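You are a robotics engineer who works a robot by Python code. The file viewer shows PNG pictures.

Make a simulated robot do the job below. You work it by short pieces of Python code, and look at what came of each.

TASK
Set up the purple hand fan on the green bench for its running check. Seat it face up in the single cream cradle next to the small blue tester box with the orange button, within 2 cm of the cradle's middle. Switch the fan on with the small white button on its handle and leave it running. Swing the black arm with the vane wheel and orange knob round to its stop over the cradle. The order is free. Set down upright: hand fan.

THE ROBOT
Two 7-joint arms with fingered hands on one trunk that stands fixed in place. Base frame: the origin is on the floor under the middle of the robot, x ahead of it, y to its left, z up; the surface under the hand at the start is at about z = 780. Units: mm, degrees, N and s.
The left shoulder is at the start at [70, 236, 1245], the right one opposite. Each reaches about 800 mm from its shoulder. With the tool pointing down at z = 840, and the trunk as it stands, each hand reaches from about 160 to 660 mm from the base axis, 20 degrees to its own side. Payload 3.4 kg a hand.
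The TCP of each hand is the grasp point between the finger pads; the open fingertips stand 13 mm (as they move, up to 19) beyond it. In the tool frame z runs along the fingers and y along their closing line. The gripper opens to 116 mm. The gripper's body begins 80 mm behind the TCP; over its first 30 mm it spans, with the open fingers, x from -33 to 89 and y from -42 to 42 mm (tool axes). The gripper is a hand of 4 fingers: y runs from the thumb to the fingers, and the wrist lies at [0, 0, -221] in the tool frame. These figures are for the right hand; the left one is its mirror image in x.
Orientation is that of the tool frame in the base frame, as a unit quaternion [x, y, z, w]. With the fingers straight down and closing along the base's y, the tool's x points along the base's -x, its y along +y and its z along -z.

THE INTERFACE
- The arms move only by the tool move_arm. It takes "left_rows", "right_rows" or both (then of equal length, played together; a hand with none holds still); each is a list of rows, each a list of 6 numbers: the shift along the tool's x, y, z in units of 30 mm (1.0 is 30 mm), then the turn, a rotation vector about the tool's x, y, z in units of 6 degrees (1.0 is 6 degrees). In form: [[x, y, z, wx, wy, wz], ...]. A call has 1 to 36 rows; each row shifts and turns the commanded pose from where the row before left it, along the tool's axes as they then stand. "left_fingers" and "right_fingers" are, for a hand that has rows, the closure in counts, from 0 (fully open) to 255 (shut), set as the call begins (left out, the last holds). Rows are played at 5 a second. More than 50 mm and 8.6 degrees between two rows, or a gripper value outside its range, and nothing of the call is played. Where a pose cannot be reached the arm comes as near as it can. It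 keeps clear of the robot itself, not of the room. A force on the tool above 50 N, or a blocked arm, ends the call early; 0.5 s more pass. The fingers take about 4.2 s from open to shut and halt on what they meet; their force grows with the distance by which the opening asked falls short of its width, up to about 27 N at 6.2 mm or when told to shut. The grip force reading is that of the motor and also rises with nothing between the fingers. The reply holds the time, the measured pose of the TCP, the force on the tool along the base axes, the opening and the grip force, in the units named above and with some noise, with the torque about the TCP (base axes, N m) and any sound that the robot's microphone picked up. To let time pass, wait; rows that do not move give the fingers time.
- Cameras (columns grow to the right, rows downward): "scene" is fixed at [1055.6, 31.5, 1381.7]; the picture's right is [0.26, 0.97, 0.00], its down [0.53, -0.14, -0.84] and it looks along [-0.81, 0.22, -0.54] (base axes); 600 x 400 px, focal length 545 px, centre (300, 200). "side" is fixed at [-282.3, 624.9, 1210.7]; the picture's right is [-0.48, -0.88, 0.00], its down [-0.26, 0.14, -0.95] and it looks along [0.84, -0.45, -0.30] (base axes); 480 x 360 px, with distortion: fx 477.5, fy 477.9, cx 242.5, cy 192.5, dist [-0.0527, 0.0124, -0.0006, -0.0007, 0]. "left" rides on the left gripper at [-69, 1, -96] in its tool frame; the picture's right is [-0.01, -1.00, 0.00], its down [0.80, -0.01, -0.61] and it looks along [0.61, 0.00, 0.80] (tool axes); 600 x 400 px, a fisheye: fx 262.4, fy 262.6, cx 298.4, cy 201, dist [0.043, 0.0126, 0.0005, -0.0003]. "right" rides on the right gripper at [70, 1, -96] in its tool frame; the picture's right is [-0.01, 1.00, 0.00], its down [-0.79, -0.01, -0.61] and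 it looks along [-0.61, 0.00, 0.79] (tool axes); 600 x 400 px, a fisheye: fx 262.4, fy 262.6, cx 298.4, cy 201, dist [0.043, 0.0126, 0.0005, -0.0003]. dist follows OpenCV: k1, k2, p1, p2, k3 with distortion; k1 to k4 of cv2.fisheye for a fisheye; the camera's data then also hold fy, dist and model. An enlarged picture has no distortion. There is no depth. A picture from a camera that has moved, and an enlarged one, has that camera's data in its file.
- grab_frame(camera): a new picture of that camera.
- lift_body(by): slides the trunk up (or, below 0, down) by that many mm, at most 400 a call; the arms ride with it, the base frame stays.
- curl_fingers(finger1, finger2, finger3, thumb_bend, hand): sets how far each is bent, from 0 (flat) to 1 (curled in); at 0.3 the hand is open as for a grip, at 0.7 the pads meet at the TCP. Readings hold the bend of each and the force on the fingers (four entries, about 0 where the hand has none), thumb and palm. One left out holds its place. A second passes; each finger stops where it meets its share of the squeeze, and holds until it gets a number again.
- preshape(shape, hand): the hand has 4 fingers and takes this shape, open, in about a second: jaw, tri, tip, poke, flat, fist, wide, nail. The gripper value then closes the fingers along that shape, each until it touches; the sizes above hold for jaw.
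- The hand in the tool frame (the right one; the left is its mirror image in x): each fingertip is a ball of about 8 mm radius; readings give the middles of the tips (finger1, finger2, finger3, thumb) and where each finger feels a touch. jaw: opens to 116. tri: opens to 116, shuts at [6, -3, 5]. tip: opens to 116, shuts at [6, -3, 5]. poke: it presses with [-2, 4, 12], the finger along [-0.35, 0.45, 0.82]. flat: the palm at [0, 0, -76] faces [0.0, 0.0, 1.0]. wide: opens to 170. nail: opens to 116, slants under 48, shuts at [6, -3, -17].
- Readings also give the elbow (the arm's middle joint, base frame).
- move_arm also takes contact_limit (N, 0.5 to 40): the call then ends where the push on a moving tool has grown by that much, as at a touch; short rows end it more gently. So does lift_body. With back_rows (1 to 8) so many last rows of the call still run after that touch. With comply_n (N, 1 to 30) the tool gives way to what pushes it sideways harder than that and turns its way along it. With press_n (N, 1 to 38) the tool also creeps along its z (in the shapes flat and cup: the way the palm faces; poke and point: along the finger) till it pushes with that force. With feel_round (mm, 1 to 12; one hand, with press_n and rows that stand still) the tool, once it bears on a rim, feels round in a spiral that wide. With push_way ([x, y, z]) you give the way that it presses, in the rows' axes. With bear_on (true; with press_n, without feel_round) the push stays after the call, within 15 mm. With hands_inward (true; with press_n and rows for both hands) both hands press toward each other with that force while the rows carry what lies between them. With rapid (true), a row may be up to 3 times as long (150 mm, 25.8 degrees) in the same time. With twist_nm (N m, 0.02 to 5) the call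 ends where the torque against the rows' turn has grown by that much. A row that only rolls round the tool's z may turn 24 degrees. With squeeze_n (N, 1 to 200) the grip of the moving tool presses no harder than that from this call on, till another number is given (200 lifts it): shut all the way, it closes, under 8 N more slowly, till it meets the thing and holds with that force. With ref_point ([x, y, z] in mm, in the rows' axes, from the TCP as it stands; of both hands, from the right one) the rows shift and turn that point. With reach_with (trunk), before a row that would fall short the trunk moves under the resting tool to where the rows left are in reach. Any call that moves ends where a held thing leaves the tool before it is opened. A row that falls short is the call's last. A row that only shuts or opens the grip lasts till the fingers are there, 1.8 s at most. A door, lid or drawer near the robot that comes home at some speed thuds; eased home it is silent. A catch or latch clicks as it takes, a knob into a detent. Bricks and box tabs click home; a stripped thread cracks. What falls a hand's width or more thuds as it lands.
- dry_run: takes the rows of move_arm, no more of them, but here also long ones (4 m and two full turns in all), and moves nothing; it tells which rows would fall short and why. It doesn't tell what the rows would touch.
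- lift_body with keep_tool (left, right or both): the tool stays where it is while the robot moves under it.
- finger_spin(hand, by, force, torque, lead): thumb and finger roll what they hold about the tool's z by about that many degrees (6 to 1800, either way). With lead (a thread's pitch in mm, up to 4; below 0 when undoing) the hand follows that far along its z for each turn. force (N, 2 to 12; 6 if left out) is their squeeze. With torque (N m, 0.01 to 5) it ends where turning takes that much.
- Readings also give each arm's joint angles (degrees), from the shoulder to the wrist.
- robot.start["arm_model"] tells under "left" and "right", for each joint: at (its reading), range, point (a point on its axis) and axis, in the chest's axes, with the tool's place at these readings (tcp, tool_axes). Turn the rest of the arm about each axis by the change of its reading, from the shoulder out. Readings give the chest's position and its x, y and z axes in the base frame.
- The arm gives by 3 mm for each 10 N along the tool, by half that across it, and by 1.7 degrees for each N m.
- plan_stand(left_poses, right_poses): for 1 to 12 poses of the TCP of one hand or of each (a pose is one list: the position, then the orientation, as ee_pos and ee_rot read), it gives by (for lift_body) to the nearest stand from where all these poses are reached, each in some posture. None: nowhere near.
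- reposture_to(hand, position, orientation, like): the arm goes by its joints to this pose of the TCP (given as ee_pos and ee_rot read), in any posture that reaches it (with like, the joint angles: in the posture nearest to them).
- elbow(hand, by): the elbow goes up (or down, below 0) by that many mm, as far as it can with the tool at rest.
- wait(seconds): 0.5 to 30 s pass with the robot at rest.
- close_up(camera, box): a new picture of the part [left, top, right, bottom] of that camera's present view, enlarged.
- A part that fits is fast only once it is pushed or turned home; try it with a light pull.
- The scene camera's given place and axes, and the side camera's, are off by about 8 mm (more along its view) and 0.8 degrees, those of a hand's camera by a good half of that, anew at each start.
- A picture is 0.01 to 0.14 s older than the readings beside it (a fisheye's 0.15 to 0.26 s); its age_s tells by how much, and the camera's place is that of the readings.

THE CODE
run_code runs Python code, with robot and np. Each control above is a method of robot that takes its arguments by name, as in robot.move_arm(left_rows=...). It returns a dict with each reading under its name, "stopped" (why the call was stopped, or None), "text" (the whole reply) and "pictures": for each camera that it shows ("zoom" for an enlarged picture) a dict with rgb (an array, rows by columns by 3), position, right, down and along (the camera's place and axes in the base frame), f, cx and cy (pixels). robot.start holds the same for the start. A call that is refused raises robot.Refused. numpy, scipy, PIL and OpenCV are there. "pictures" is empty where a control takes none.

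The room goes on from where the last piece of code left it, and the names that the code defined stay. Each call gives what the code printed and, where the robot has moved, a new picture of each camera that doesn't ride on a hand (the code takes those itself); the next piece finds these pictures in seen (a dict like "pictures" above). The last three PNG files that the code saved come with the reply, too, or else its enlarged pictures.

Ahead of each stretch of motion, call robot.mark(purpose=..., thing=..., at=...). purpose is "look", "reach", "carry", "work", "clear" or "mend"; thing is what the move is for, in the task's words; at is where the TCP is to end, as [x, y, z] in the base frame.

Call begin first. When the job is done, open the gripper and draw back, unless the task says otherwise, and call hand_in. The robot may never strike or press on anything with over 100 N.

Request:
begin()

```text
The code runs in /workdir/runs/start0.
time_s: 0.0
left_ee_pos: [324.9, 481.7, 1127.8]
left_ee_rot: [0.0, 1.0, -0.001, -0.001]
left_contact_force: [-0.3, 0.0, 0.0]
left_moment: [-0.01, -0.04, 0.0]
left_finger_gap: 115.7
left_grip_force: 0.0
left_shape: jaw
left_bend: [0.3, 0.3, 0.3, 0.3]
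left_finger forces: [0.1, 0.0, 0.0, 0.0, 0.1, 0.1]
left_fingertips: [[-19.1, 65.2, 5.2], [18.8, 64.6, 3.9], [18.4, -65.9, 4.5], [-18.6, -66.9, 5.1]]
left_joint angles: [26.3, 128.3, -30.9, 113.0, -58.1, 78.5, -89.2]
left_elbow: [21.4, 458.1, 1399.7]
right_ee_pos: [566.2, 7.7, 1173.2]
right_ee_rot: [0.0, 1.0, -0.001, -0.001]
right_contact_force: [-0.2, 0.2, -0.3]
right_moment: [0.0, -0.03, 0.0]
right_finger_gap: 115.9
right_grip_force: 0.1
right_shape: jaw
right_bend: [0.3, 0.3, 0.3, 0.3]
right_finger forces: [0.0, 0.1, 0.0, 0.0, 0.0, 0.0]
right_fingertips: [[18.6, 66.3, 4.6], [-19.5, 66.5, 4.6], [-19.1, -66.5, 5.2], [19.3, -65.9, 5.1]]
right_joint angles: [105.2, -8.1, -84.2, 32.6, -84.8, 104.5, 132.0]
right_elbow: [325.3, -171.2, 1317.8]
trunk travel left (down, up): [-752.0, 188.0]
chest position: [2.3, 2.0, 1244.4]
chest axes: [[1.0, -0.0002, -0.0023], [0.0002, 1.0, -0.0018], [0.0023, 0.0018, 1.0]]
at 0 s; pictures: scene, side
```

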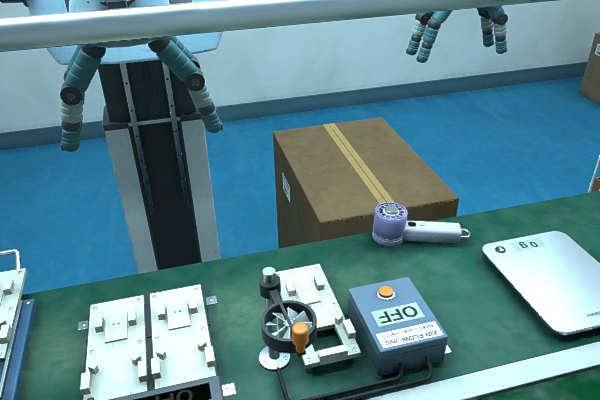

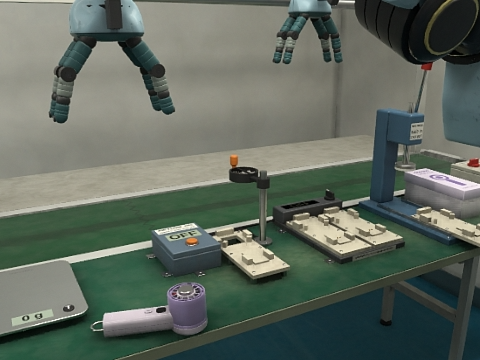

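```python
from PIL import Image
def save(p,name):
    Image.fromarray(p['rgb']).save(name)
print(robot.start.keys())
r=robot.close_up(camera='scene',box=[360,180,480,260]); z1=r['pictures']['zoom']; save(z1,'a.png')
r=robot.close_up(camera='scene',box=[230,250,410,385]); z2=r['pictures']['zoom']; save(z2,'b.png')
r=robot.close_up(camera='side',box=[80,260,220,350]); z3=r['pictures']['zoom']; save(z3,'c.png')
print(r['text'])
print({k:v for k,v in z3.items() if k!='rgb'}, z3['rgb'].shape)
print({k:v for k,v in robot.start['pictures']['scene'].items() if k!='rgb'})
print(robot.start['arm_model'])
```

```text
dict_keys(['stopped', 'text', 'time_s', 'left_ee_pos', 'left_ee_rot', 'left_contact_force', 'left_moment', 'left_finger_gap', 'left_grip_force', 'left_shape', 'left_bend', 'left_finger forces', 'left_fingertips', 'left_joint angles', 'left_elbow', 'right_ee_pos', 'right_ee_rot', 'right_contact_force', 'right_moment', 'right_finger_gap', 'right_grip_force', 'right_shape', 'right_bend', 'right_finger forces', 'right_fingertips', 'right_joint angles', 'right_elbow', 'trunk travel left (down, up)', 'chest position', 'chest axes', 'pictures', 'arm_model'])
3.39 times; it has an f, cx and cy of its own
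{'position': array([-282.3,  624.9, 1210.7]), 'right': array([-0.4755, -0.8797,  0.    ]), 'down': array([-0.2625,  0.1419, -0.9544]), 'along': array([ 0.8396, -0.4539, -0.2985]), 'f': 1616.6, 'cx': 556.1, 'cy': -204.8, 'age_s': 0.037} (358, 480, 3)
{'position': array([1055.6,   31.5, 1381.7]), 'right': array([0.2594, 0.9658, 0.    ]), 'down': array([ 0.5259, -0.1412, -0.8388]), 'along': array([-0.81  ,  0.2175, -0.5445]), 'f': 545.2, 'cx': 300.0, 'cy': 200.0, 'age_s': 0.019}
{'left': {'at': [26.33, 128.27, -30.91, 112.95, -58.1, 78.45, -89.22], 'range': [[-66.0, 170.0], [-23.0, 147.0], [-147.0, 147.0], [2.0, 144.0], [-164.0, 164.0], [-115.0, 115.0], [-172.0, 172.0]], 'point': [[67.1, 167.0, 0.5], [67.1, 233.9, 0.7], [44.4, 298.2, 46.3], [18.8, 457.4, 153.3], [117.3, 480.5, 149.1], [319.6, 477.8, 108.5], [319.8, 477.9, 53.5]], 'axis': [[0.0, -1.0, -0.0018], [0.8952, -0.0008, 0.4456], [0.276, -0.7841, -0.5558], [-0.1597, 0.5328, -0.831], [-0.9804, 0.0129, 0.1967], [0.0136, 0.9999, 0.0025], [-0.0036, -0.0025, 1.0]], 'slides': [False, False, False, False, False, False, False], 'tcp': [320.4, 478.3, -112.9], 'tool_axes': [[-1.0, 0.0001, -0.0036], [0.0001, 1.0, 0.0025], [0.0036, 0.0025, -1.0]]}, 'right': {'at': [105.19, -8.06, -84.21, 32.56, -84.78, 104.48, 132.03], 'range': [[-66.0, 170.0], [-23.0, 147.0], [-147.0, 147.0], [2.0, 144.0], [-164.0, 164.0], [-115.0, 115.0], [-172.0, 172.0]], 'point': [[67.1, -171.4, -0.1], [67.1, -238.3, -0.2], [145.4, -226.9, 21.3], [323.6, -171.9, 73.2], [412.0, -130.6, 100.5], [560.2, 3.1, 153.0], [560.4, 3.2, 98.0]], 'axis': [[0.0, -1.0, -0.0018], [0.2643, 0.0017, -0.9644], [0.9549, 0.1397, 0.2619], [-0.2493, -0.1017, 0.9631], [0.7181, 0.6478, 0.2543], [-0.6697, 0.7426, -0.0005], [0.0035, 0.0025, -1.0]], 'slides': [False, False, False, False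, False, False, False], 'tcp': [561.0, 3.6, -68.5], 'tool_axes': [[-1.0, -0.0002, -0.0035], [-0.0002, 1.0, 0.0025], [0.0035, 0.0025, -1.0]]}}
at 0 s; pictures: a.png, b.png, c.png
```

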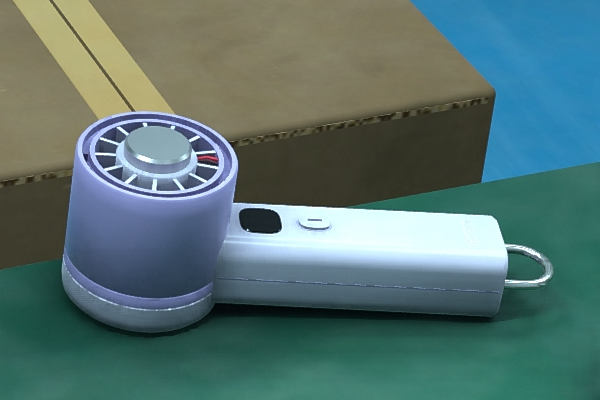

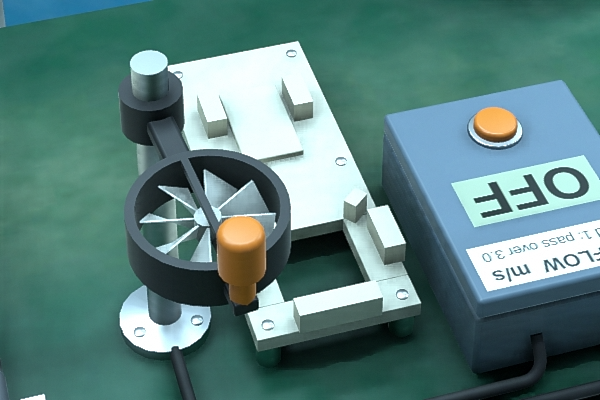

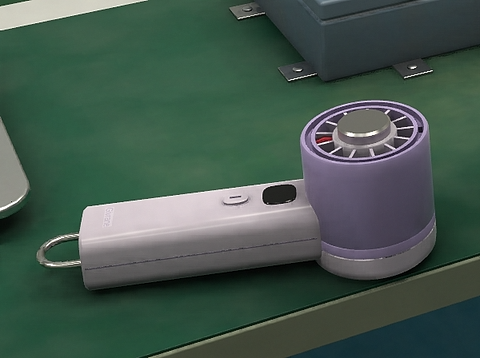

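```python
r=robot.close_up(camera='side',box=[200,215,300,290]); z4=r['pictures']['zoom']; save(z4,'a.png')
r=robot.grab_frame(camera='left'); L0=r['pictures']['left']; save(L0,'b.png')
r=robot.grab_frame(camera='right'); R0=r['pictures']['right']; save(R0,'c.png')
print({k:v for k,v in L0.items() if k!='rgb'})
print({k:v for k,v in R0.items() if k!='rgb'})
```

```text
{'position': array([ 395.5,  482.1, 1225.3]), 'right': array([ 0.0084, -1.    ,  0.0011]), 'down': array([-0.7938, -0.0061,  0.6081]), 'along': array([-0.6081, -0.006 , -0.7938]), 'f': 262.4, 'cx': 298.4, 'cy': 201.0, 'fy': 262.6, 'dist': array([ 0.043 ,  0.0126,  0.0005, -0.0003]), 'model': 'fisheye', 'age_s': 0.203}
{'position': array([ 496.4,    7.9, 1268.7]), 'right': array([ 0.0083,  1.    , -0.0013]), 'down': array([ 0.7957, -0.0059,  0.6057]), 'along': array([ 0.6057, -0.006 , -0.7956]), 'f': 262.4, 'cx': 298.4, 'cy': 201.0, 'fy': 262.6, 'dist': array([ 0.043 ,  0.0126,  0.0005, -0.0003]), 'model': 'fisheye', 'age_s': 0.187}
at 0 s; pictures: a.png, b.png, c.png
```

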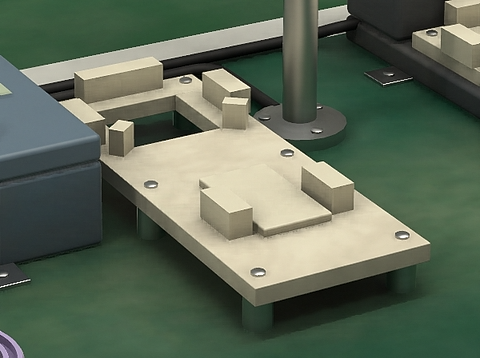

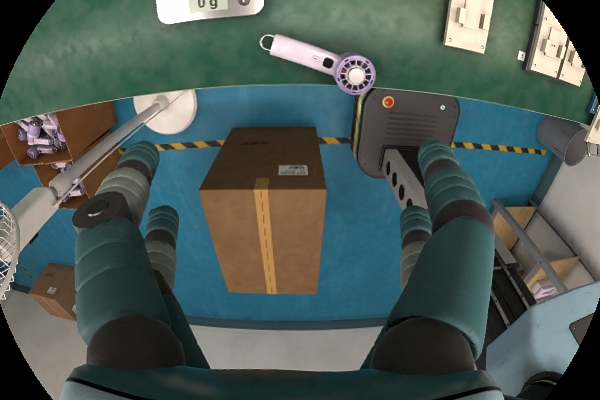

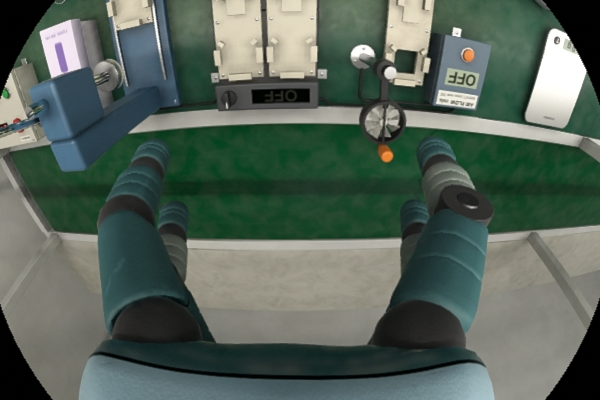

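```python
r=robot.close_up(camera='right',box=[335,0,470,100]); z5=r['pictures']['zoom']; save(z5,'a.png'); print(r['text'],z5['rgb'].shape)
r=robot.close_up(camera='right',box=[310,40,490,170]); z6=r['pictures']['zoom']; save(z6,'b.png'); print(r['text'],z6['rgb'].shape)
r=robot.close_up(camera='left',box=[250,15,385,105]); z7=r['pictures']['zoom']; save(z7,'c.png'); print(r['text'],z7['rgb'].shape)
print({k:v for k,v in z5.items() if k!='rgb'})
```

```text
2.94 times; it has an f, cx and cy of its own (600, 600, 3)
2.42 times; it has an f, cx and cy of its own (600, 600, 3)
3.69 times; it has an f, cx and cy of its own (600, 600, 3)
{'position': array([ 496.4,    7.9, 1268.7]), 'right': array([ 0.0083,  1.    , -0.0013]), 'down': array([ 0.7957, -0.0059,  0.6057]), 'along': array([ 0.6057, -0.006 , -0.7956]), 'f': 770.7, 'cx': -113.0, 'cy': 872.7, 'age_s': 0.187}
at 0 s; pictures: a.png, b.png, c.png
```

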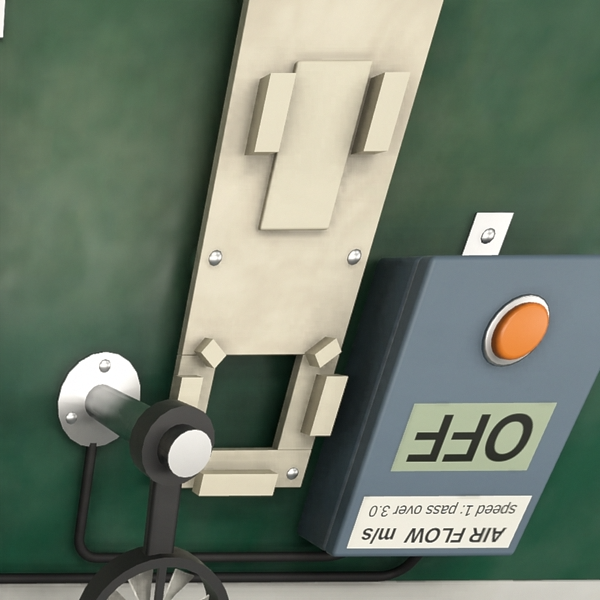

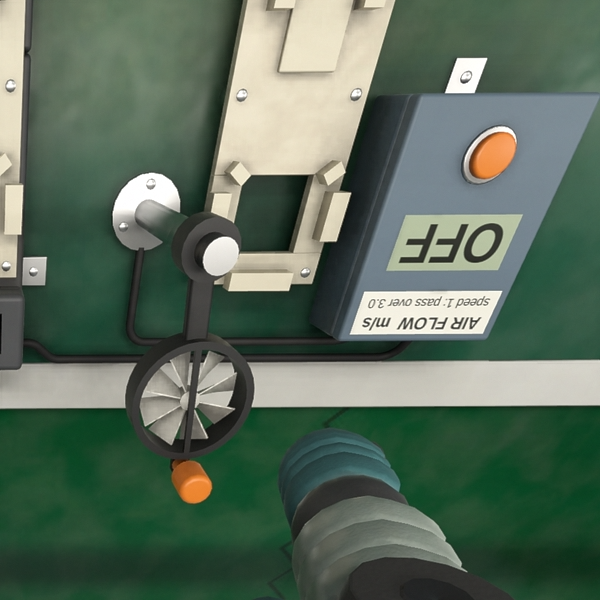

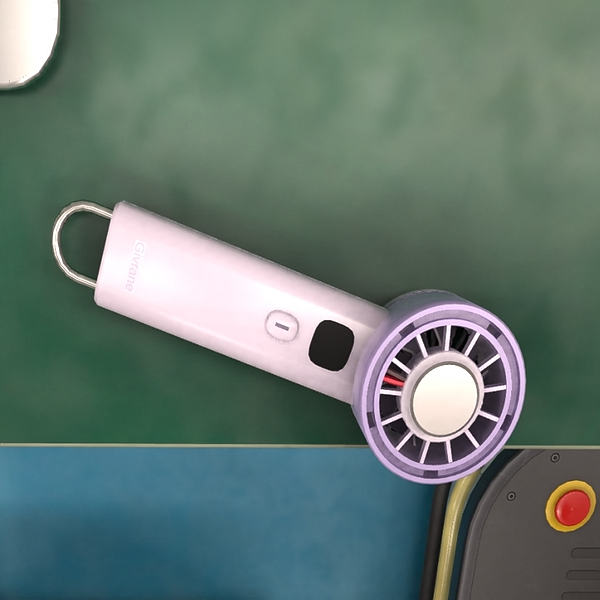

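```python
import cv2
from scipy.spatial.transform import Rotation as Rot
from scipy.optimize import least_squares
np.set_printoptions(precision=1,suppress=True)
def camR(p): return np.array([p['right'],p['down'],p['along']]).T
def ray_cam(p,uv):
    fy=p.get('fy',p['f'])
    if 'dist' in p:
        K=np.array([[p['f'],0,p['cx']],[0,fy,p['cy']],[0,0,1]])
        pt=np.array([[uv]],float)
        if p.get('model')=='fisheye': q=cv2.fisheye.undistortPoints(pt,K,np.array(p['dist'],float))[0,0]
        else: q=cv2.undistortPoints(pt,K,np.array(p['dist'],float))[0,0]
        return np.array([q[0],q[1],1.])
    return np.array([(uv[0]-p['cx'])/p['f'],(uv[1]-p['cy'])/fy,1.])
def ray(p,uv):
    d=camR(p)@ray_cam(p,uv); return np.array(p['position'],float), d/np.linalg.norm(d)
def tri(obs):
    A=np.zeros((3,3));b=np.zeros(3); rs=[ray(p,uv) for p,uv in obs]
    for o,d in rs:
        M=np.eye(3)-np.outer(d,d);A+=M;b+=M@o
    X=np.linalg.solve(A,b)
    return X,[round(float(np.linalg.norm(np.cross(X-o,d))),1) for o,d in rs]
def onz(p,uv,z):
    o,d=ray(p,uv); return o+d*(z-o[2])/d[2]
pts={'hub':[(z1,(158,146)),(z3,(363,123)),(z7,(446,400))],
'btn':[(z1,(315,221)),(z3,(235,197)),(z7,(282,326))],
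'disp':[(z1,(260,220)),(z3,(279,194)),(z7,(331,345))],
's_nl':[(z2,(291,53)),(z4,(258,272))],
's_nr':[(z2,(178,75)),(z4,(402,235))],
's_ml':[(z2,(341,161)),(z4,(151,184)),(z5,(354,256))],
's_mr':[(z4,(287,153)),(z5,(215,257))],
's_fl':[(z2,(402,294)),(z5,(292,473))],
's_fr':[(z2,(268,324)),(z4,(186,80))],
'post':[(z2,(149,61)),(z5,(190,453))],
'knob':[(z2,(242,228)),(z6,(196,488))],
'obtn':[(z2,(495,119)),(z5,(523,331))]}
for k,v in pts.items(): print(k,*tri(v))
r=robot.close_up(camera='side',box=[210,140,300,207]); z8=r['pictures']['zoom']; save(z8,'a.png')
r=robot.close_up(camera='side',box=[30,10,200,137]); z9=r['pictures']['zoom']; save(z9,'b.png')
r=robot.close_up(camera='scene',box=[40,40,240,173]); z10=r['pictures']['zoom']; save(z10,'c.png')
```

```text
hub [330.6 394.4 849.7] [3.1, 3.9, 4.7]
btn [348.5 450.4 819.1] [3.2, 3.7, 5.2]
disp [342.4 432.  818.5] [3.0, 3.8, 5.3]
s_nl [405.1 232.2 809.8] [2.4, 2.4]
s_nr [405.5 167.5 809.7] [3.7, 3.7]
s_ml [490.5 230.7 809.3] [4.7, 3.1, 6.4]
s_mr [489.2 162.9 811.4] [3.9, 3.9]
s_fl [579.  232.3 802.9] [4.8, 4.8]
s_fr [584.8 168.2 812.9] [2.3, 2.3]
post [547.3 125.1 941.5] [3.6, 3.6]
knob [659.5 134.3 953.5] [4.4, 4.4]
obtn [514.8 303.  837.5] [3.9, 3.9]
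at 0 s; pictures: a.png, b.png, c.png
```

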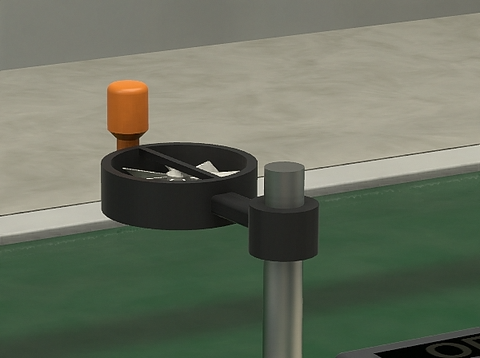

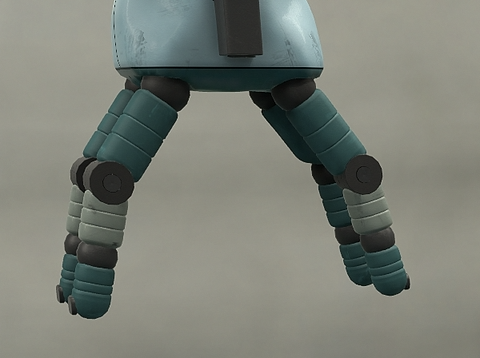

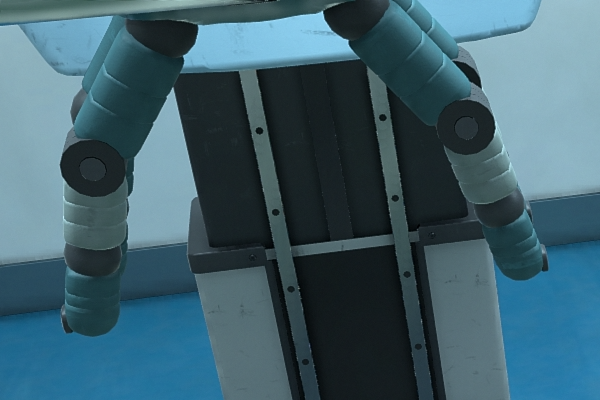

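```python
r=robot.close_up(camera='scene',box=[395,0,515,80]); z11=r['pictures']['zoom']; save(z11,'a.png')
r=robot.close_up(camera='side',box=[260,0,360,75]); z12=r['pictures']['zoom']; save(z12,'b.png')
r=robot.close_up(camera='left',box=[430,0,520,65]); z13=r['pictures']['zoom']; save(z13,'c.png')
```

```text
at 0 s; pictures: a.png, b.png, c.png
```

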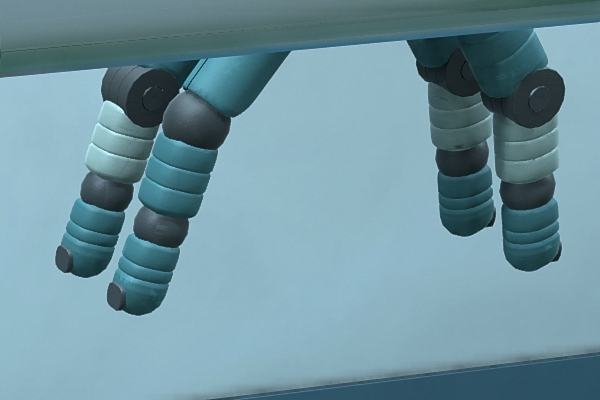

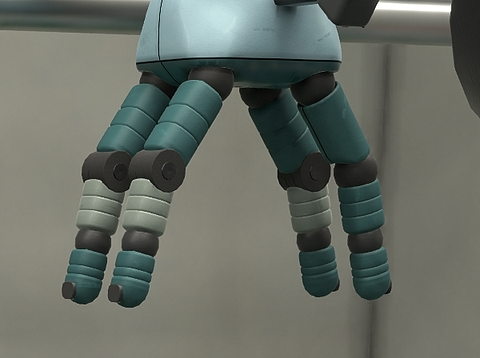

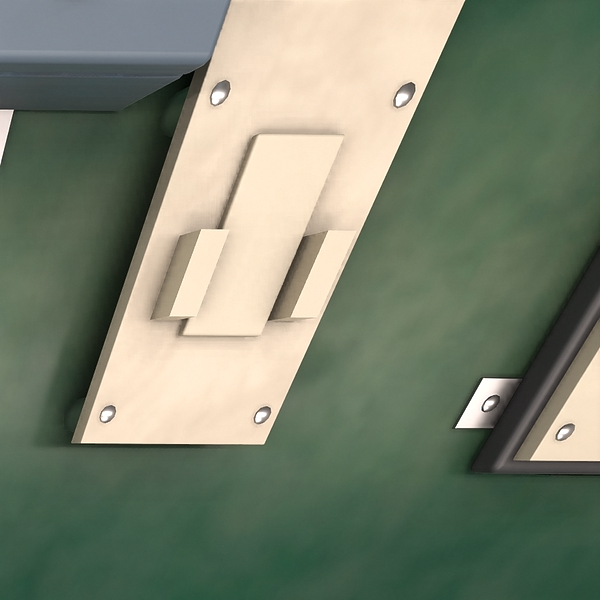

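```python
for p in (z1,z2,z10,z11): p['cam']='scene'
for p in (z3,z4,z8,z9,z12): p['cam']='side'
for p in (z5,z6,R0): p['cam']='right'
for p in (z7,z13,L0): p['cam']='left'
S=robot.start
def tips(r,h):
    R=Rot.from_quat(r[h+'_ee_rot']); return R.apply(np.array(r[h+'_fingertips']))+np.array(r[h+'_ee_pos'])
lt=tips(S,'left'); rt=tips(S,'right'); print(lt,rt)
pts['post'].append((z8,(284,167))); pts['knob'].append((z8,(127,85)))
pts['s_nl'].append((z13,(108,414))); pts['s_nr'].append((z13,(263,415))); pts['s_ml'].append((z13,(220,93))); pts['s_mr'].append((z13,(404,95)))
anch=[(lt[1],z9,(92,301)),(lt[2],z9,(390,278)),(lt[3],z9,(362,270)),
(rt[2],z10,(93,310)),(rt[1],z10,(519,257)),
(lt[2],z11,(86,254)),(lt[3],z11,(139,290)),(lt[1],z11,(466,212)),(lt[0],z11,(531,246)),
(rt[1],z12,(84,288)),(rt[0],z12,(130,291)),(rt[2],z12,(319,281)),(rt[3],z12,(371,283))]
CAMS=['scene','side','left','right']
corr={c:np.zeros(6) for c in CAMS}
def campose(p,c=None):
    c=corr[p['cam']] if c is None else c
    R=camR(p); return np.array(p['position'],float)+R@c[:3], R@Rot.from_rotvec(np.radians(c[3:])).as_matrix()
def ray(p,uv):
    o,R=campose(p); d=R@ray_cam(p,uv); return o,d/np.linalg.norm(d)
def bundle(pts,anch,extra=None):
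    names=list(pts); X0=np.array([tri(pts[k])[0] for k in names])
    def res(x):
        cs={c:x[6*i:6*i+6] for i,c in enumerate(CAMS)}; X=x[24:].reshape(-1,3); out=[]
        def e(P,p,uv,s):
            o,R=campose(p,cs[p['cam']]); q=R.T@(P-o); d=ray_cam(p,uv); d=d/np.linalg.norm(d)
            return list((q-d*np.linalg.norm(q))/s)
        for k,P in zip(names,X):
            for p,uv in pts[k]: out+=e(P,p,uv,0.6)
        for P,p,uv in anch: out+=e(P,p,uv,1.5)
        for c in CAMS:
            s=1 if c in('scene','side') else .55
            out+=list(cs[c]/np.array([5,5,8,.5,.5,.5])/s)
        if extra: out+=extra(dict(zip(names,X)))
        return np.array(out)
    s=least_squares(res,np.r_[np.concatenate([corr[c] for c in CAMS]),X0.ravel()])
    for i,c in enumerate(CAMS): corr[c]=s.x[6*i:6*i+6]
    return dict(zip(names,s.x[24:].reshape(-1,3))),s.cost
def ex(P):
    zs=np.array([P[k][2] for k in P if k.startswith('s_')]); return list((zs-zs.mean())/.3)
P,c=bundle(pts,anch,ex); print(c)
np.set_printoptions(precision=2)
print(corr)
np.set_printoptions(precision=1)
for k,v in pts.items(): print(k,*tri(v))
```

```text
[[ 344.   546.9 1122.4]
 [ 306.1  546.3 1123.8]
 [ 306.5  415.8 1123.5]
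 [ 343.5  414.8 1122.8]] [[ 547.6   74.  1168.5]
 [ 585.7   74.2 1168.4]
 [ 585.3  -58.8 1168.1]
 [ 546.9  -58.2 1168.3]]
15.853442683732926
{'scene': array([  3.76,   0.96, -16.7 ,   0.19,  -0.39,   0.83]), 'side': array([-0.01,  3.01,  1.1 , -0.4 ,  0.03,  0.15]), 'left': array([ 4.18, -0.82,  2.2 ,  0.08,  0.15,  0.28]), 'right': array([ 3.29,  1.98, -1.97, -0.21,  0.2 , -0.05])}
hub [328.8 393.  845.5] [0.2, 0.3, 0.4]
btn [347.2 449.  813.9] [0.1, 0.3, 0.2]
disp [340.9 430.5 813.5] [0.2, 0.2, 0.3]
s_nl [398.7 233.  803.3] [0.0, 0.1, 0.1]
s_nr [398.9 167.3 803.3] [0.5, 0.1, 0.4]
s_ml [488.5 233.2 803.3] [0.2, 0.3, 0.2, 0.2]
s_mr [488.5 167.5 803.1] [0.2, 0.1, 0.2]
s_fl [581.2 232.9 803.5] [0.1, 0.1]
s_fr [581.  167.3 803.4] [0.1, 0.1]
post [548.6 125.4 944.2] [0.3, 0.4, 0.2]
knob [662.  135.4 954.6] [0.1, 0.5, 0.5]
obtn [516.5 304.2 838.5] [0.1, 0.1]
at 0 s; pictures: none, as the robot has not moved
```

```python
def T(n,*o): 
    X,e=tri(list(o)); print(n,X,e); return X
T('hb left near outer',(z5,(410,72)),(z4,(229,212)),(z13,(168,317)))
T('hb left near inner',(z5,(384,72)),(z4,(252,208)),(z13,(197,317)))
T('hb left far outer',(z5,(388,151)),(z4,(200,190)),(z13,(201,230)))
T('hb right near inner',(z5,(296,73)),(z4,(332,187)),(z13,(291,318)))
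T('hb right near outer',(z5,(271,73)),(z4,(354,183)),(z13,(318,318)))
T('hb right far inner',(z5,(279,152)),(z4,(302,165)),(z13,(329,230)))
T('pad near left',(z5,(372,62)),(z4,(264,231)),(z13,(184,334)))
T('pad near right',(z5,(298,62)),(z4,(332,216)),(z13,(261,335)))
T('pad far left',(z5,(328,228)),(z4,(199,178)),(z13,(258,135)))
T('end blk outer left',(z5,(273,495)),(z4,(74,73)),(z2,(383,296)))
T('end blk inner left',(z5,(278,474)),(z4,(87,81)),(z2,(378,281)))
T('end blk inner right',(z5,(203,474)),(z4,(162,63)),(z2,(293,297)))
T('side blk left inner near',(z5,(326,375)),(z2,(367,209)))
T('side blk left inner far',(z5,(310,435)),(z2,(384,248)))
T('side blk right inner near',(z5,(203,377)),(z4,(229,92)))
T('diamond left',(z5,(327,351)),(z4,(121,125)),(z2,(356,197)))
T('diamond right',(z5,(212,352)),(z4,(236,101)))
for uv in [(223,354),(302,354),(277,449)]: print('win',onz(z5,uv,802))
for uv in [(319,354),(332,337),(342,350),(325,367)]: print('diam',onz(z5,uv,816))
print('fan')
for uv in [(121,201),(97,304),(385,306),(351,403)]: print('handle outline z=803',onz(z7,uv,803))
for uv in [(364,390),(527,395),(446,303),(440,484)]: print('rim',onz(z7,uv,842))
T('loop tip',(z7,(56,240)),(z1,(549,270)),(z3,(41,254)))
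print('arm')
T('vane hub',(z2,(207,217)),(z6,(188,400)))
r=robot.close_up(camera='scene',box=[370,195,430,250]); save(r['pictures']['zoom'],'a.png')
r=robot.close_up(camera='left',box=[295,35,360,85]); z14=r['pictures']['zoom']; z14['cam']='left'; save(z14,'b.png')
r=robot.close_up(camera='scene',box=[245,260,335,375]); z15=r['pictures']['zoom']; z15['cam']='scene'; save(z15,'c.png')
```

```text
hb left near outer [428.6 229.4 814.9] [0.3, 0.3, 0.3]
hb left near inner [428.6 218.6 814.6] [0.2, 0.3, 0.4]
hb left far outer [452.6 229.4 814.8] [0.5, 0.3, 0.2]
hb right near inner [428.6 181.8 815.2] [0.4, 0.2, 0.2]
hb right near outer [428.6 171.4 814.9] [0.4, 0.4, 0.4]
hb right far inner [452.8 181.9 815.2] [0.5, 0.5, 0.1]
pad near left [424.2 215.9 806.1] [0.6, 0.5, 0.5]
pad near right [424.  184.7 805.6] [0.8, 0.7, 0.7]
pad far left [478.1 216.1 806.5] [0.2, 0.2, 0.2]
end blk outer left [589.6 220.4 814.7] [0.5, 0.3, 0.3]
end blk inner left [579.4 220.2 814.2] [0.5, 1.4, 1.0]
end blk inner right [579.2 180.2 815.2] [0.1, 0.3, 0.3]
side blk left inner near [535.1 230.9 814.5] [0.0, 0.0]
side blk left inner far [561.4 230.9 814.8] [0.5, 0.5]
side blk right inner near [535.6 169.6 814.6] [0.0, 0.0]
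diamond left [525.5 228.3 814.5] [0.4, 0.3, 0.3]
diamond right [525.3 171.7 814.5] [0.1, 0.1]
win [526.9 181.7 802. ]
win [527.1 221.8 802. ]
win [569.7 222.  802. ]
diam [526.2 223.8 816. ]
diam [519.4 227.8 816. ]
diam [524.7 234.6 816. ]
diam [531.6 228.6 816. ]
fan
handle outline z=803 [383.6 507.  803. ]
handle outline z=803 [352.6 517.5 803. ]
handle outline z=803 [352.5 410.6 803. ]
handle outline z=803 [319.9 420.1 803. ]
rim [331.  421.3 842. ]
rim [329.7 363.3 842. ]
rim [357.4 396.4 842. ]
rim [299.8 389.7 842. ]
loop tip [373.  531.4 794.4] [1.5, 1.4, 1.2]
arm
vane hub [623.4 131.1 923.8] [0.0, 0.0]
at 0 s; pictures: a.png, b.png, c.png
```

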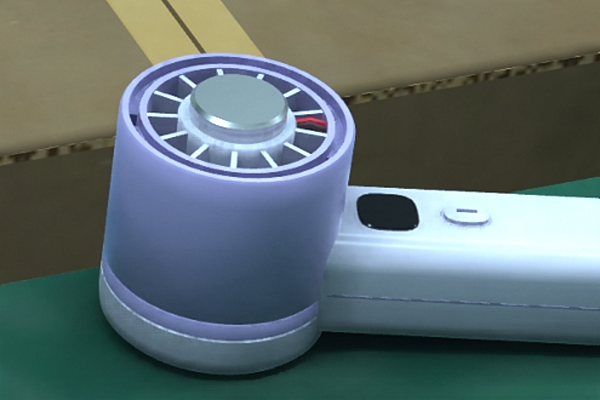

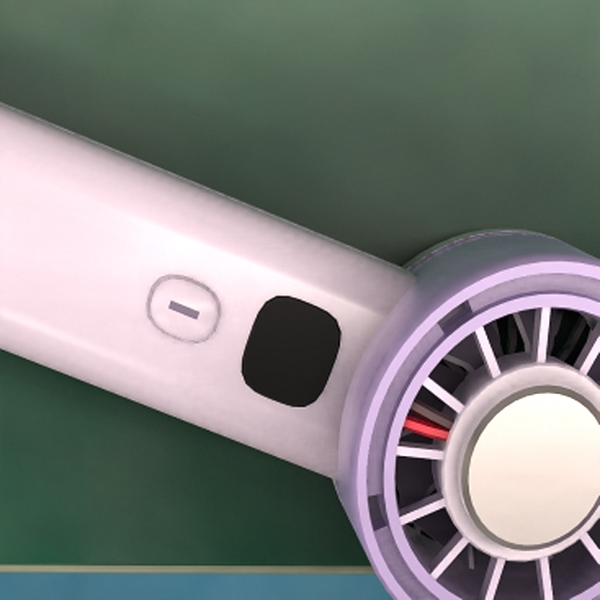

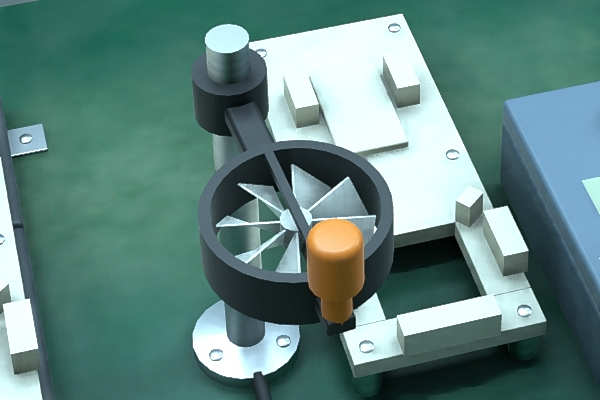

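```python
from scipy.spatial.transform import Slerp
last=dict(S)
def down(yaw):
    a=np.radians(yaw); x=np.array([np.cos(a),np.sin(a),0]); z=np.array([0,0,-1.]); return Rot.from_matrix(np.array([x,np.cross(z,x),z]).T)
def cur(h='left'): return np.array(last[h+'_ee_pos'],float),Rot.from_quat(last[h+'_ee_rot'])
def rows_of(poses,start):
    p,R=start; rows=[]
    for q,Q in poses:
        rows.append([float(v) for v in np.r_[R.inv().apply(np.array(q)-p)/30,np.degrees((R.inv()*Q).as_rotvec())/6]]); p,R=np.array(q,float),Q
    return rows
def seg(a,b,mm=30,deg=6,ease=True,n=None):
    d=np.linalg.norm(np.array(b[0])-a[0]); an=np.degrees((a[1].inv()*b[1]).magnitude())
    if n is None: n=max(1,int(np.ceil(max(d/mm,an/deg)*(1.3 if ease else 1))))
    t=np.arange(1,n+1)/n
    if ease: t=0.45*t+0.55*(3*t*t-2*t**3)
    t=np.clip(t,0,1); sl=Slerp([0,1],Rot.concatenate([a[1],b[1]]))
    return [(np.array(a[0])+(np.array(b[0])-np.array(a[0]))*s,sl(s)) for s in t]
def show(r,h='left'):
    print('stopped',r['stopped'],'t',r.get('time_s'))
    for l in r['text'].split('\n'):
        if not l.startswith(('right_' if h=='left' else 'left_','chest axes','time_s')): print('  ',l)
def go(poses,h='left',fingers=None,extra=0,**kw):
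    global last
    a={h+'_rows':rows_of(poses,cur(h))+[[0]*6]*extra}
    if fingers is not None: a[h+'_fingers']=fingers
    r=robot.move_arm(**a,**kw); last=r; show(r,h); return r
def zoom(cam,box,name=None):
    p=robot.close_up(camera=cam,box=box)['pictures']['zoom']; p['cam']=cam
    if name: save(p,name)
    return p
def frame(cam,name=None):
    p=robot.grab_frame(camera=cam)['pictures'][cam]; p['cam']=cam
    if name: save(p,name)
    return p
hub=P['hub']; d=P['btn']-hub; fyaw=np.degrees(np.arctan2(d[1],d[0])); u=np.array([np.cos(np.radians(fyaw)),np.sin(np.radians(fyaw)),0]); print(fyaw)
G=np.array([hub[0],hub[1],806.])+61*u; RG=down(fyaw+180)
C=np.array([548.6-61,200.2,828.]); RC=down(0)
up=lambda p,h: np.array(p)+[0,0,h]
path=[(up(G,70),RG),(G,RG),(up(G,90),RG),(up(C,70),RC),(C,RC)]
print(robot.dry_run(left_rows=rows_of(path,cur()))['text'])
```

```text
71.81707155575212
every row is in reach
left fingertips at the last pose, as now bent (base frame): [[469.0, 134.0, 825.0], [507.0, 134.0, 825.0], [507.0, 266.0, 825.0], [469.0, 266.0, 825.0]]
at 0 s; pictures: scene, side
```

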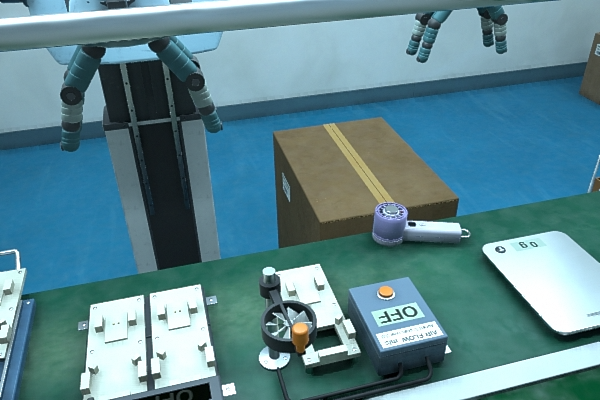

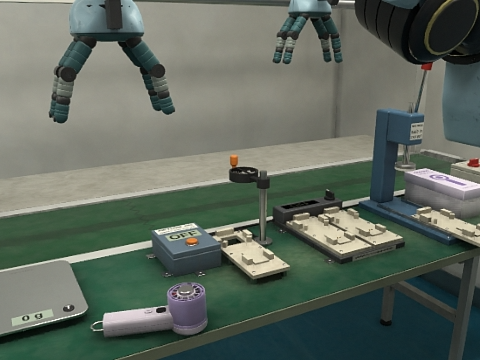

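```python
robot.mark(purpose='reach',thing='purple hand fan',at=[float(v) for v in G])
r=go(seg(cur(),(up(G,65),RG),mm=30,deg=7),fingers=110)
L1=frame('left','a.png'); zz1=zoom('left',[200,90,400,290],'b.png')
```

```text
stopped None t 4.2
   left_ee_pos: [346.8, 451.9, 873.3]
   left_ee_rot: [-0.586, 0.811, 0.001, 0.002]
   left_contact_force: [0.7, 0.2, 0.5]
   left_moment: [-0.02, -0.04, 0.01]
   left_finger_gap: 65.1
   left_grip_force: 0.1
   left_shape: jaw
   left_bend: [0.48, 0.48, 0.48, 0.47]
   left_finger forces: [0.0, 0.0, 0.1, 0.1, 0.0, 0.0]
   left_fingertips: [[-18.0, 41.0, 4.7], [18.7, 41.4, 4.3], [18.3, -41.5, 5.3], [-19.6, -40.9, 5.2]]
   left_joint angles: [-18.7, 103.2, -18.3, 110.2, -90.7, 50.8, 2.4]
   left_elbow: [114.5, 502.4, 1288.1]
   left joints allow a turn about the tool's z of: [170.0, -170.0]
   trunk travel left (down, up): [-752.0, 188.0]
   chest position: [4.6, 2.7, 1245.7]
at 4 s; pictures: scene, side, a.png, b.png
```

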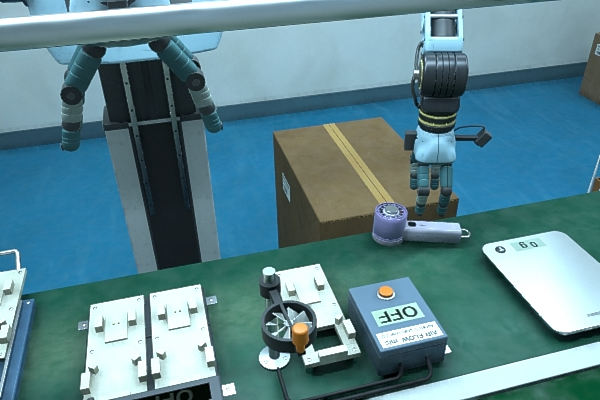

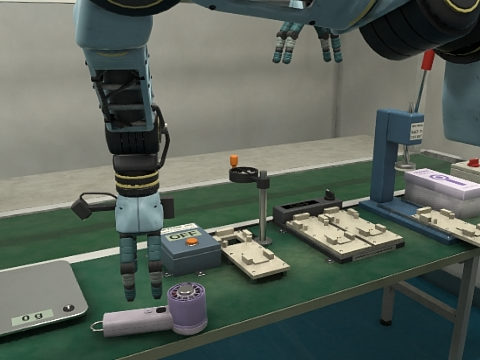

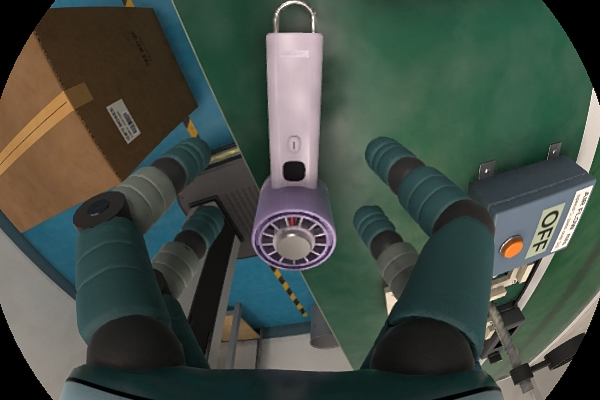

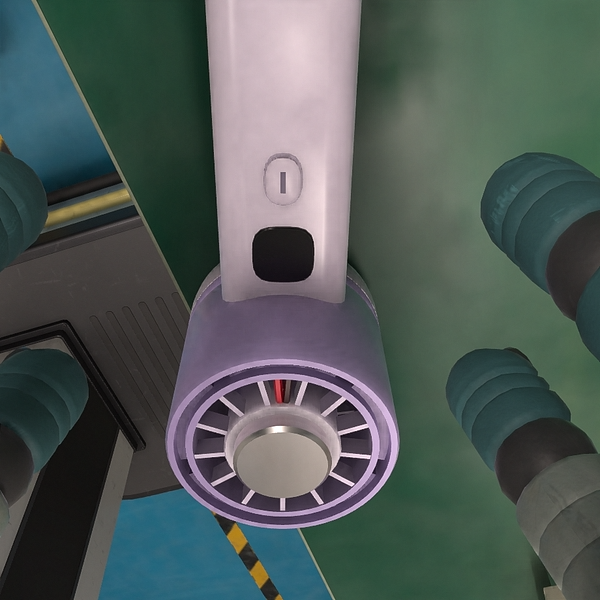

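```python
print(onz(zz1,(283,466),P['hub'][2]),P['hub'])
print(onz(zz1,(283,182),P['btn'][2]),P['btn'])
print(onz(zz1,(283,255),P['disp'][2]),P['disp'])
def proj(p,X):
    o,R=campose(p); q=R.T@(np.array(X)-o)
    if p.get('model')=='fisheye':
        K=np.array([[p['f'],0,p['cx']],[0,p['fy'],p['cy']],[0,0,1]])
        return cv2.fisheye.distortPoints(np.array([[q[:2]/q[2]]]),K,np.array(p['dist']))[0,0]
    return np.array([p['cx']+p['f']*q[0]/q[2],p['cy']+p['f']*q[1]/q[2]])
for t in tips(last,'left'): print(t,proj(zz1,t),proj(L1,t))
pts['hub'].append((zz1,(283,466))); pts['btn'].append((zz1,(283,182))); pts['disp'].append((zz1,(283,255)))
za=zoom('side',[90,250,220,347],'a.png'); zb=zoom('scene',[365,170,485,250],'b.png')
for t in tips(last,'left'): print(proj(za,t),proj(zb,t))
```

```text
[328.6 390.2 845.5] [328.8 393.  845.5]
[347.6 448.1 814. ] [347.2 449.1 814. ]
[341.4 429.4 813.6] [340.9 430.6 813.6]
[313.5 481.9 868.6] [ -4.5 205.4] [194.4 155.7]
[301.6 447.2 868.9] [ 42.3 389.2] [208.9 220.1]
[380.5 421.5 867.9] [496.2 385.1] [370.9 218.8]
[391.8 457.7 868.2] [537.3 196.9] [384. 152.]
[151.1 161.9] [347.4  82.1]
[247.9 153.1] [245.7  79.5]
[245.7  60.2] [276.1 208.7]
[155.9  67.5] [388.8 209. ]
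at 4 s; pictures: a.png, b.png
```

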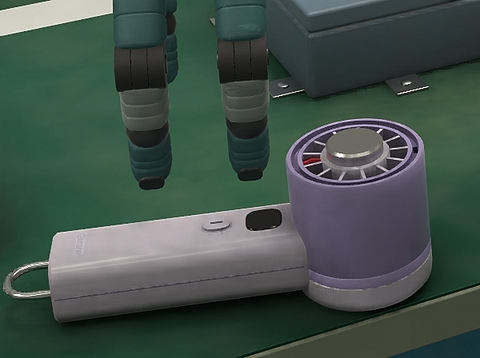

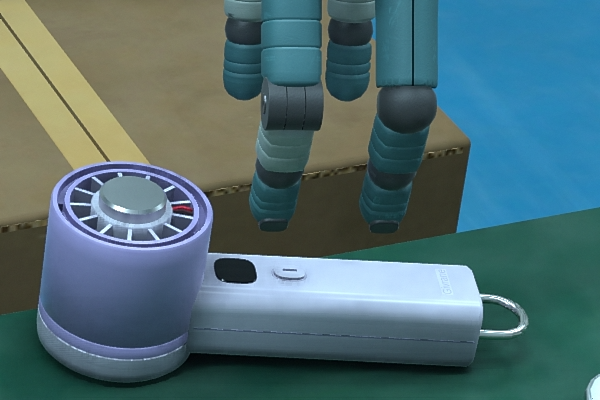

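```python
tt=tips(last,'left')
anch+=[(tt[0],za,(150,165)),(tt[1],za,(248,157)),(tt[0],zb,(349,79)),(tt[1],zb,(245,77)),(tt[2],zb,(273,206)),(tt[3],zb,(384,208)),(tt[2],zz1,(492,393)),(tt[3],zz1,(533,203))]
P,c=bundle(pts,anch,ex); print(c,corr)
for k in ('hub','btn','disp','s_ml','s_mr','post','knob'): print(k,*tri(pts[k]))
hub=P['hub']; d=P['btn']-hub; fyaw=np.degrees(np.arctan2(d[1],d[0])); u=np.array([np.cos(np.radians(fyaw)),np.sin(np.radians(fyaw)),0]); print(fyaw)
G=np.array([hub[0],hub[1],803.])+61*u; RG=down(fyaw+180); print(G)
r=go(seg(cur(),(G,RG),mm=18))
if not r['stopped']:
    r=go([],fingers=255,extra=8,squeeze_n=22)
L2=frame('left','a.png'); zz2=zoom('left',[200,130,400,330],'b.png'); za=zoom('side',[90,250,220,347],'c.png')
```

```text
18.035541730563175 {'scene': array([  3.6,   0.3, -17.3,   0.1,  -0.4,   0.8]), 'side': array([-0.4,  2.8,  2.7, -0.4,  0. ,  0.2]), 'left': array([ 4.7, -1.5,  2.7,  0.2,  0.2,  0.3]), 'right': array([ 3.3,  2.2, -1.4, -0.2,  0.2, -0. ])}
hub [330.  392.6 845.9] [0.3, 0.4, 0.3, 0.4]
btn [348.5 448.7 814.2] [0.1, 0.3, 0.1, 0.2]
disp [342.3 430.2 813.8] [0.2, 0.2, 0.2, 0.2]
s_ml [489.4 233.1 803.5] [0.2, 0.3, 0.2, 0.2]
s_mr [489.4 167.5 803.4] [0.2, 0.1, 0.2]
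post [549.3 125.3 944.4] [0.3, 0.4, 0.3]
knob [662.5 135.3 954.8] [0.1, 0.4, 0.4]
71.78717528592061
[349.1 450.6 803. ]
stopped None t 5.9
   left_ee_pos: [349.4, 451.0, 801.8]
   left_ee_rot: [-0.586, 0.811, 0.0, -0.003]
   left_contact_force: [-0.1, 0.7, 0.1]
   left_moment: [-0.02, 0.01, -0.01]
   left_finger_gap: 65.2
   left_grip_force: 0.1
   left_shape: jaw
   left_bend: [0.48, 0.48, 0.48, 0.47]
   left_finger forces: [0.1, 0.0, 0.1, 0.0, 0.0, 0.0]
   left_fingertips: [[-18.0, 41.0, 4.7], [18.7, 41.4, 4.3], [18.3, -41.5, 5.3], [-19.6, -40.9, 5.2]]
   left_joint angles: [-14.8, 72.7, -12.4, 100.7, -113.3, 67.4, -3.2]
   left_elbow: [74.9, 493.5, 1152.5]
   left joints allow a turn about the tool's z of: [170.0, -210.0]
   trunk travel left (down, up): [-752.0, 188.0]
   chest position: [3.7, 1.8, 1245.2]
stopped None t 9.3
   left_ee_pos: [349.1, 451.5, 801.4]
   left_ee_rot: [-0.586, 0.811, 0.0, -0.001]
   left_contact_force: [0.5, -0.7, 0.1]
   left_mean force: [0.07, -0.01, 0.01]
   left_moment: [0.05, 0.0, -0.01]
   left_finger_gap: 28.6
   left_grip_force: 22.0
   left_shape: jaw
   left_bend: [0.6, 0.6, 0.62, 0.6]
   left_finger forces: [20.3, 20.1, 18.8, 0.0, 21.6, 0.1]
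   left_fingertips: [[-19.0, 22.4, 4.2], [18.7, 21.8, 4.0], [18.4, -20.3, 3.4], [-18.5, -19.7, 3.8]]
   left_touch: [[-18.9, 16.4, 3.7], [18.9, 16.8, 3.8], [19.1, -16.1, 3.9], [-18.8, -16.3, 3.9]]
   left_joint angles: [-14.8, 72.7, -12.5, 100.8, -113.4, 67.2, -3.1]
   left_elbow: [74.9, 493.5, 1152.5]
   left joints allow a turn about the tool's z of: [170.0, -210.0]
   trunk travel left (down, up): [-752.0, 188.0]
   chest position: [3.9, 1.9, 1245.1]
at 9 s; pictures: scene, side, a.png, b.png, c.png
```

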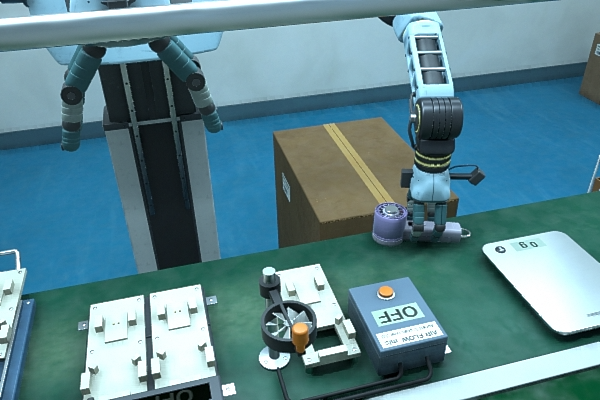

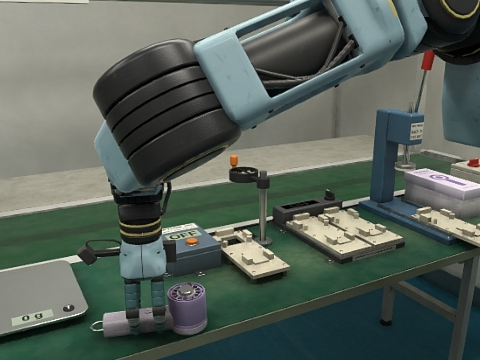

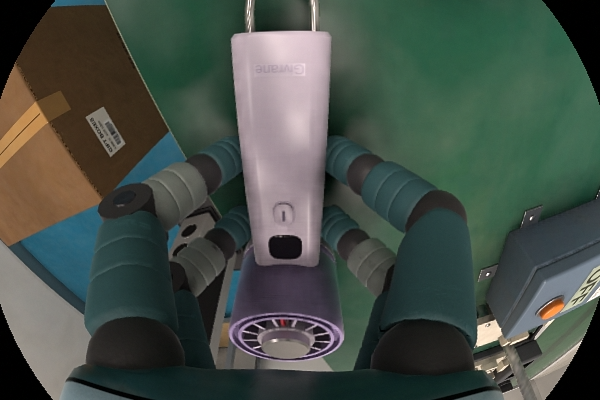

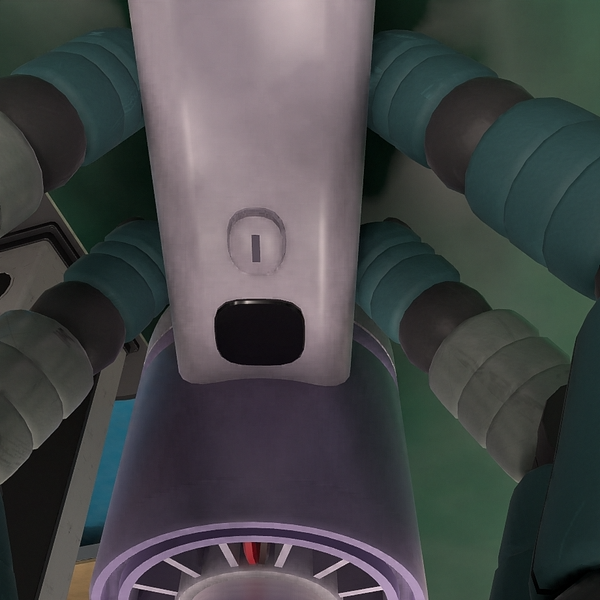

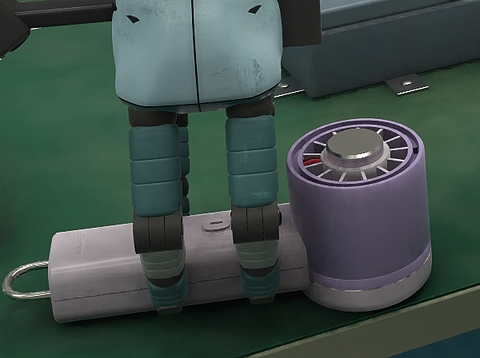

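```python
p0,R0_=cur()
hub_t=R0_.inv().apply(P['hub']-p0); btn_t=R0_.inv().apply(P['btn']-p0); print(hub_t,btn_t)
print('btn by cam',R0_.inv().apply(onz(zz2,(256,248),P['btn'][2])-p0))
pocket=np.array([549.3,200.3,P['hub'][2]+22.2])
RC=down(0); C=pocket-RC.apply(hub_t); print(C)
def sm(t): t=np.clip(t,0,1); return 3*t*t-2*t**3
N=28; poses=[]
for i in range(1,N+1):
    t=i/N; s=sm((t-0.08)/0.82)
    xy=p0[:2]+(C[:2]-p0[:2])*s
    z=p0[2]+(890-p0[2])*sm(t/0.36)-(890-(C[2]+24))*sm((t-0.72)/0.28)
    poses.append((np.r_[xy,z],down(fyaw+180+(180-fyaw)*s)))
print(np.abs(np.array(rows_of(poses,cur()))).max(0))
robot.mark(purpose='carry',thing='purple hand fan',at=[float(v) for v in C])
r=go(poses)
L3=frame('left','a.png'); zb=zoom('scene',[260,255,380,375],'b.png'); za=zoom('side',[200,195,310,285],'c.png')
```

```text
[ 61.9  -0.3 -44.5] [  2.8  -0.3 -12.8]
btn by cam [  1.9   0.5 -12.8]
[487.4 200.  823.7]
[0.6 0.3 0.4 0.  0.  1.2]
stopped None t 15.3
   left_ee_pos: [488.2, 198.1, 850.3]
   left_ee_rot: [1.0, 0.0, 0.002, 0.002]
   left_contact_force: [-0.4, -0.5, -1.4]
   left_moment: [-0.01, -0.04, -0.03]
   left_finger_gap: 28.6
   left_grip_force: 22.0
   left_shape: jaw
   left_bend: [0.6, 0.6, 0.62, 0.6]
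   left_finger forces: [20.1, 19.9, 19.2, 0.0, 20.6, 0.0]
   left_fingertips: [[-19.0, 22.4, 4.2], [18.7, 21.8, 4.0], [18.4, -20.3, 3.4], [-18.5, -19.7, 3.8]]
   left_touch: [[-18.8, 17.2, 4.1], [19.3, 17.6, 3.6], [18.7, -15.4, 3.6], [-18.9, -16.3, 3.8]]
   left_joint angles: [34.8, 31.2, -43.4, 89.7, -135.2, 96.4, 126.1]
   left_elbow: [226.4, 359.4, 1058.3]
   left joints allow a turn about the tool's z of: [310.0, -60.0]
   trunk travel left (down, up): [-752.0, 188.0]
   chest position: [4.7, 1.4, 1245.0]
at 15 s; pictures: scene, side, a.png, b.png, c.png
```

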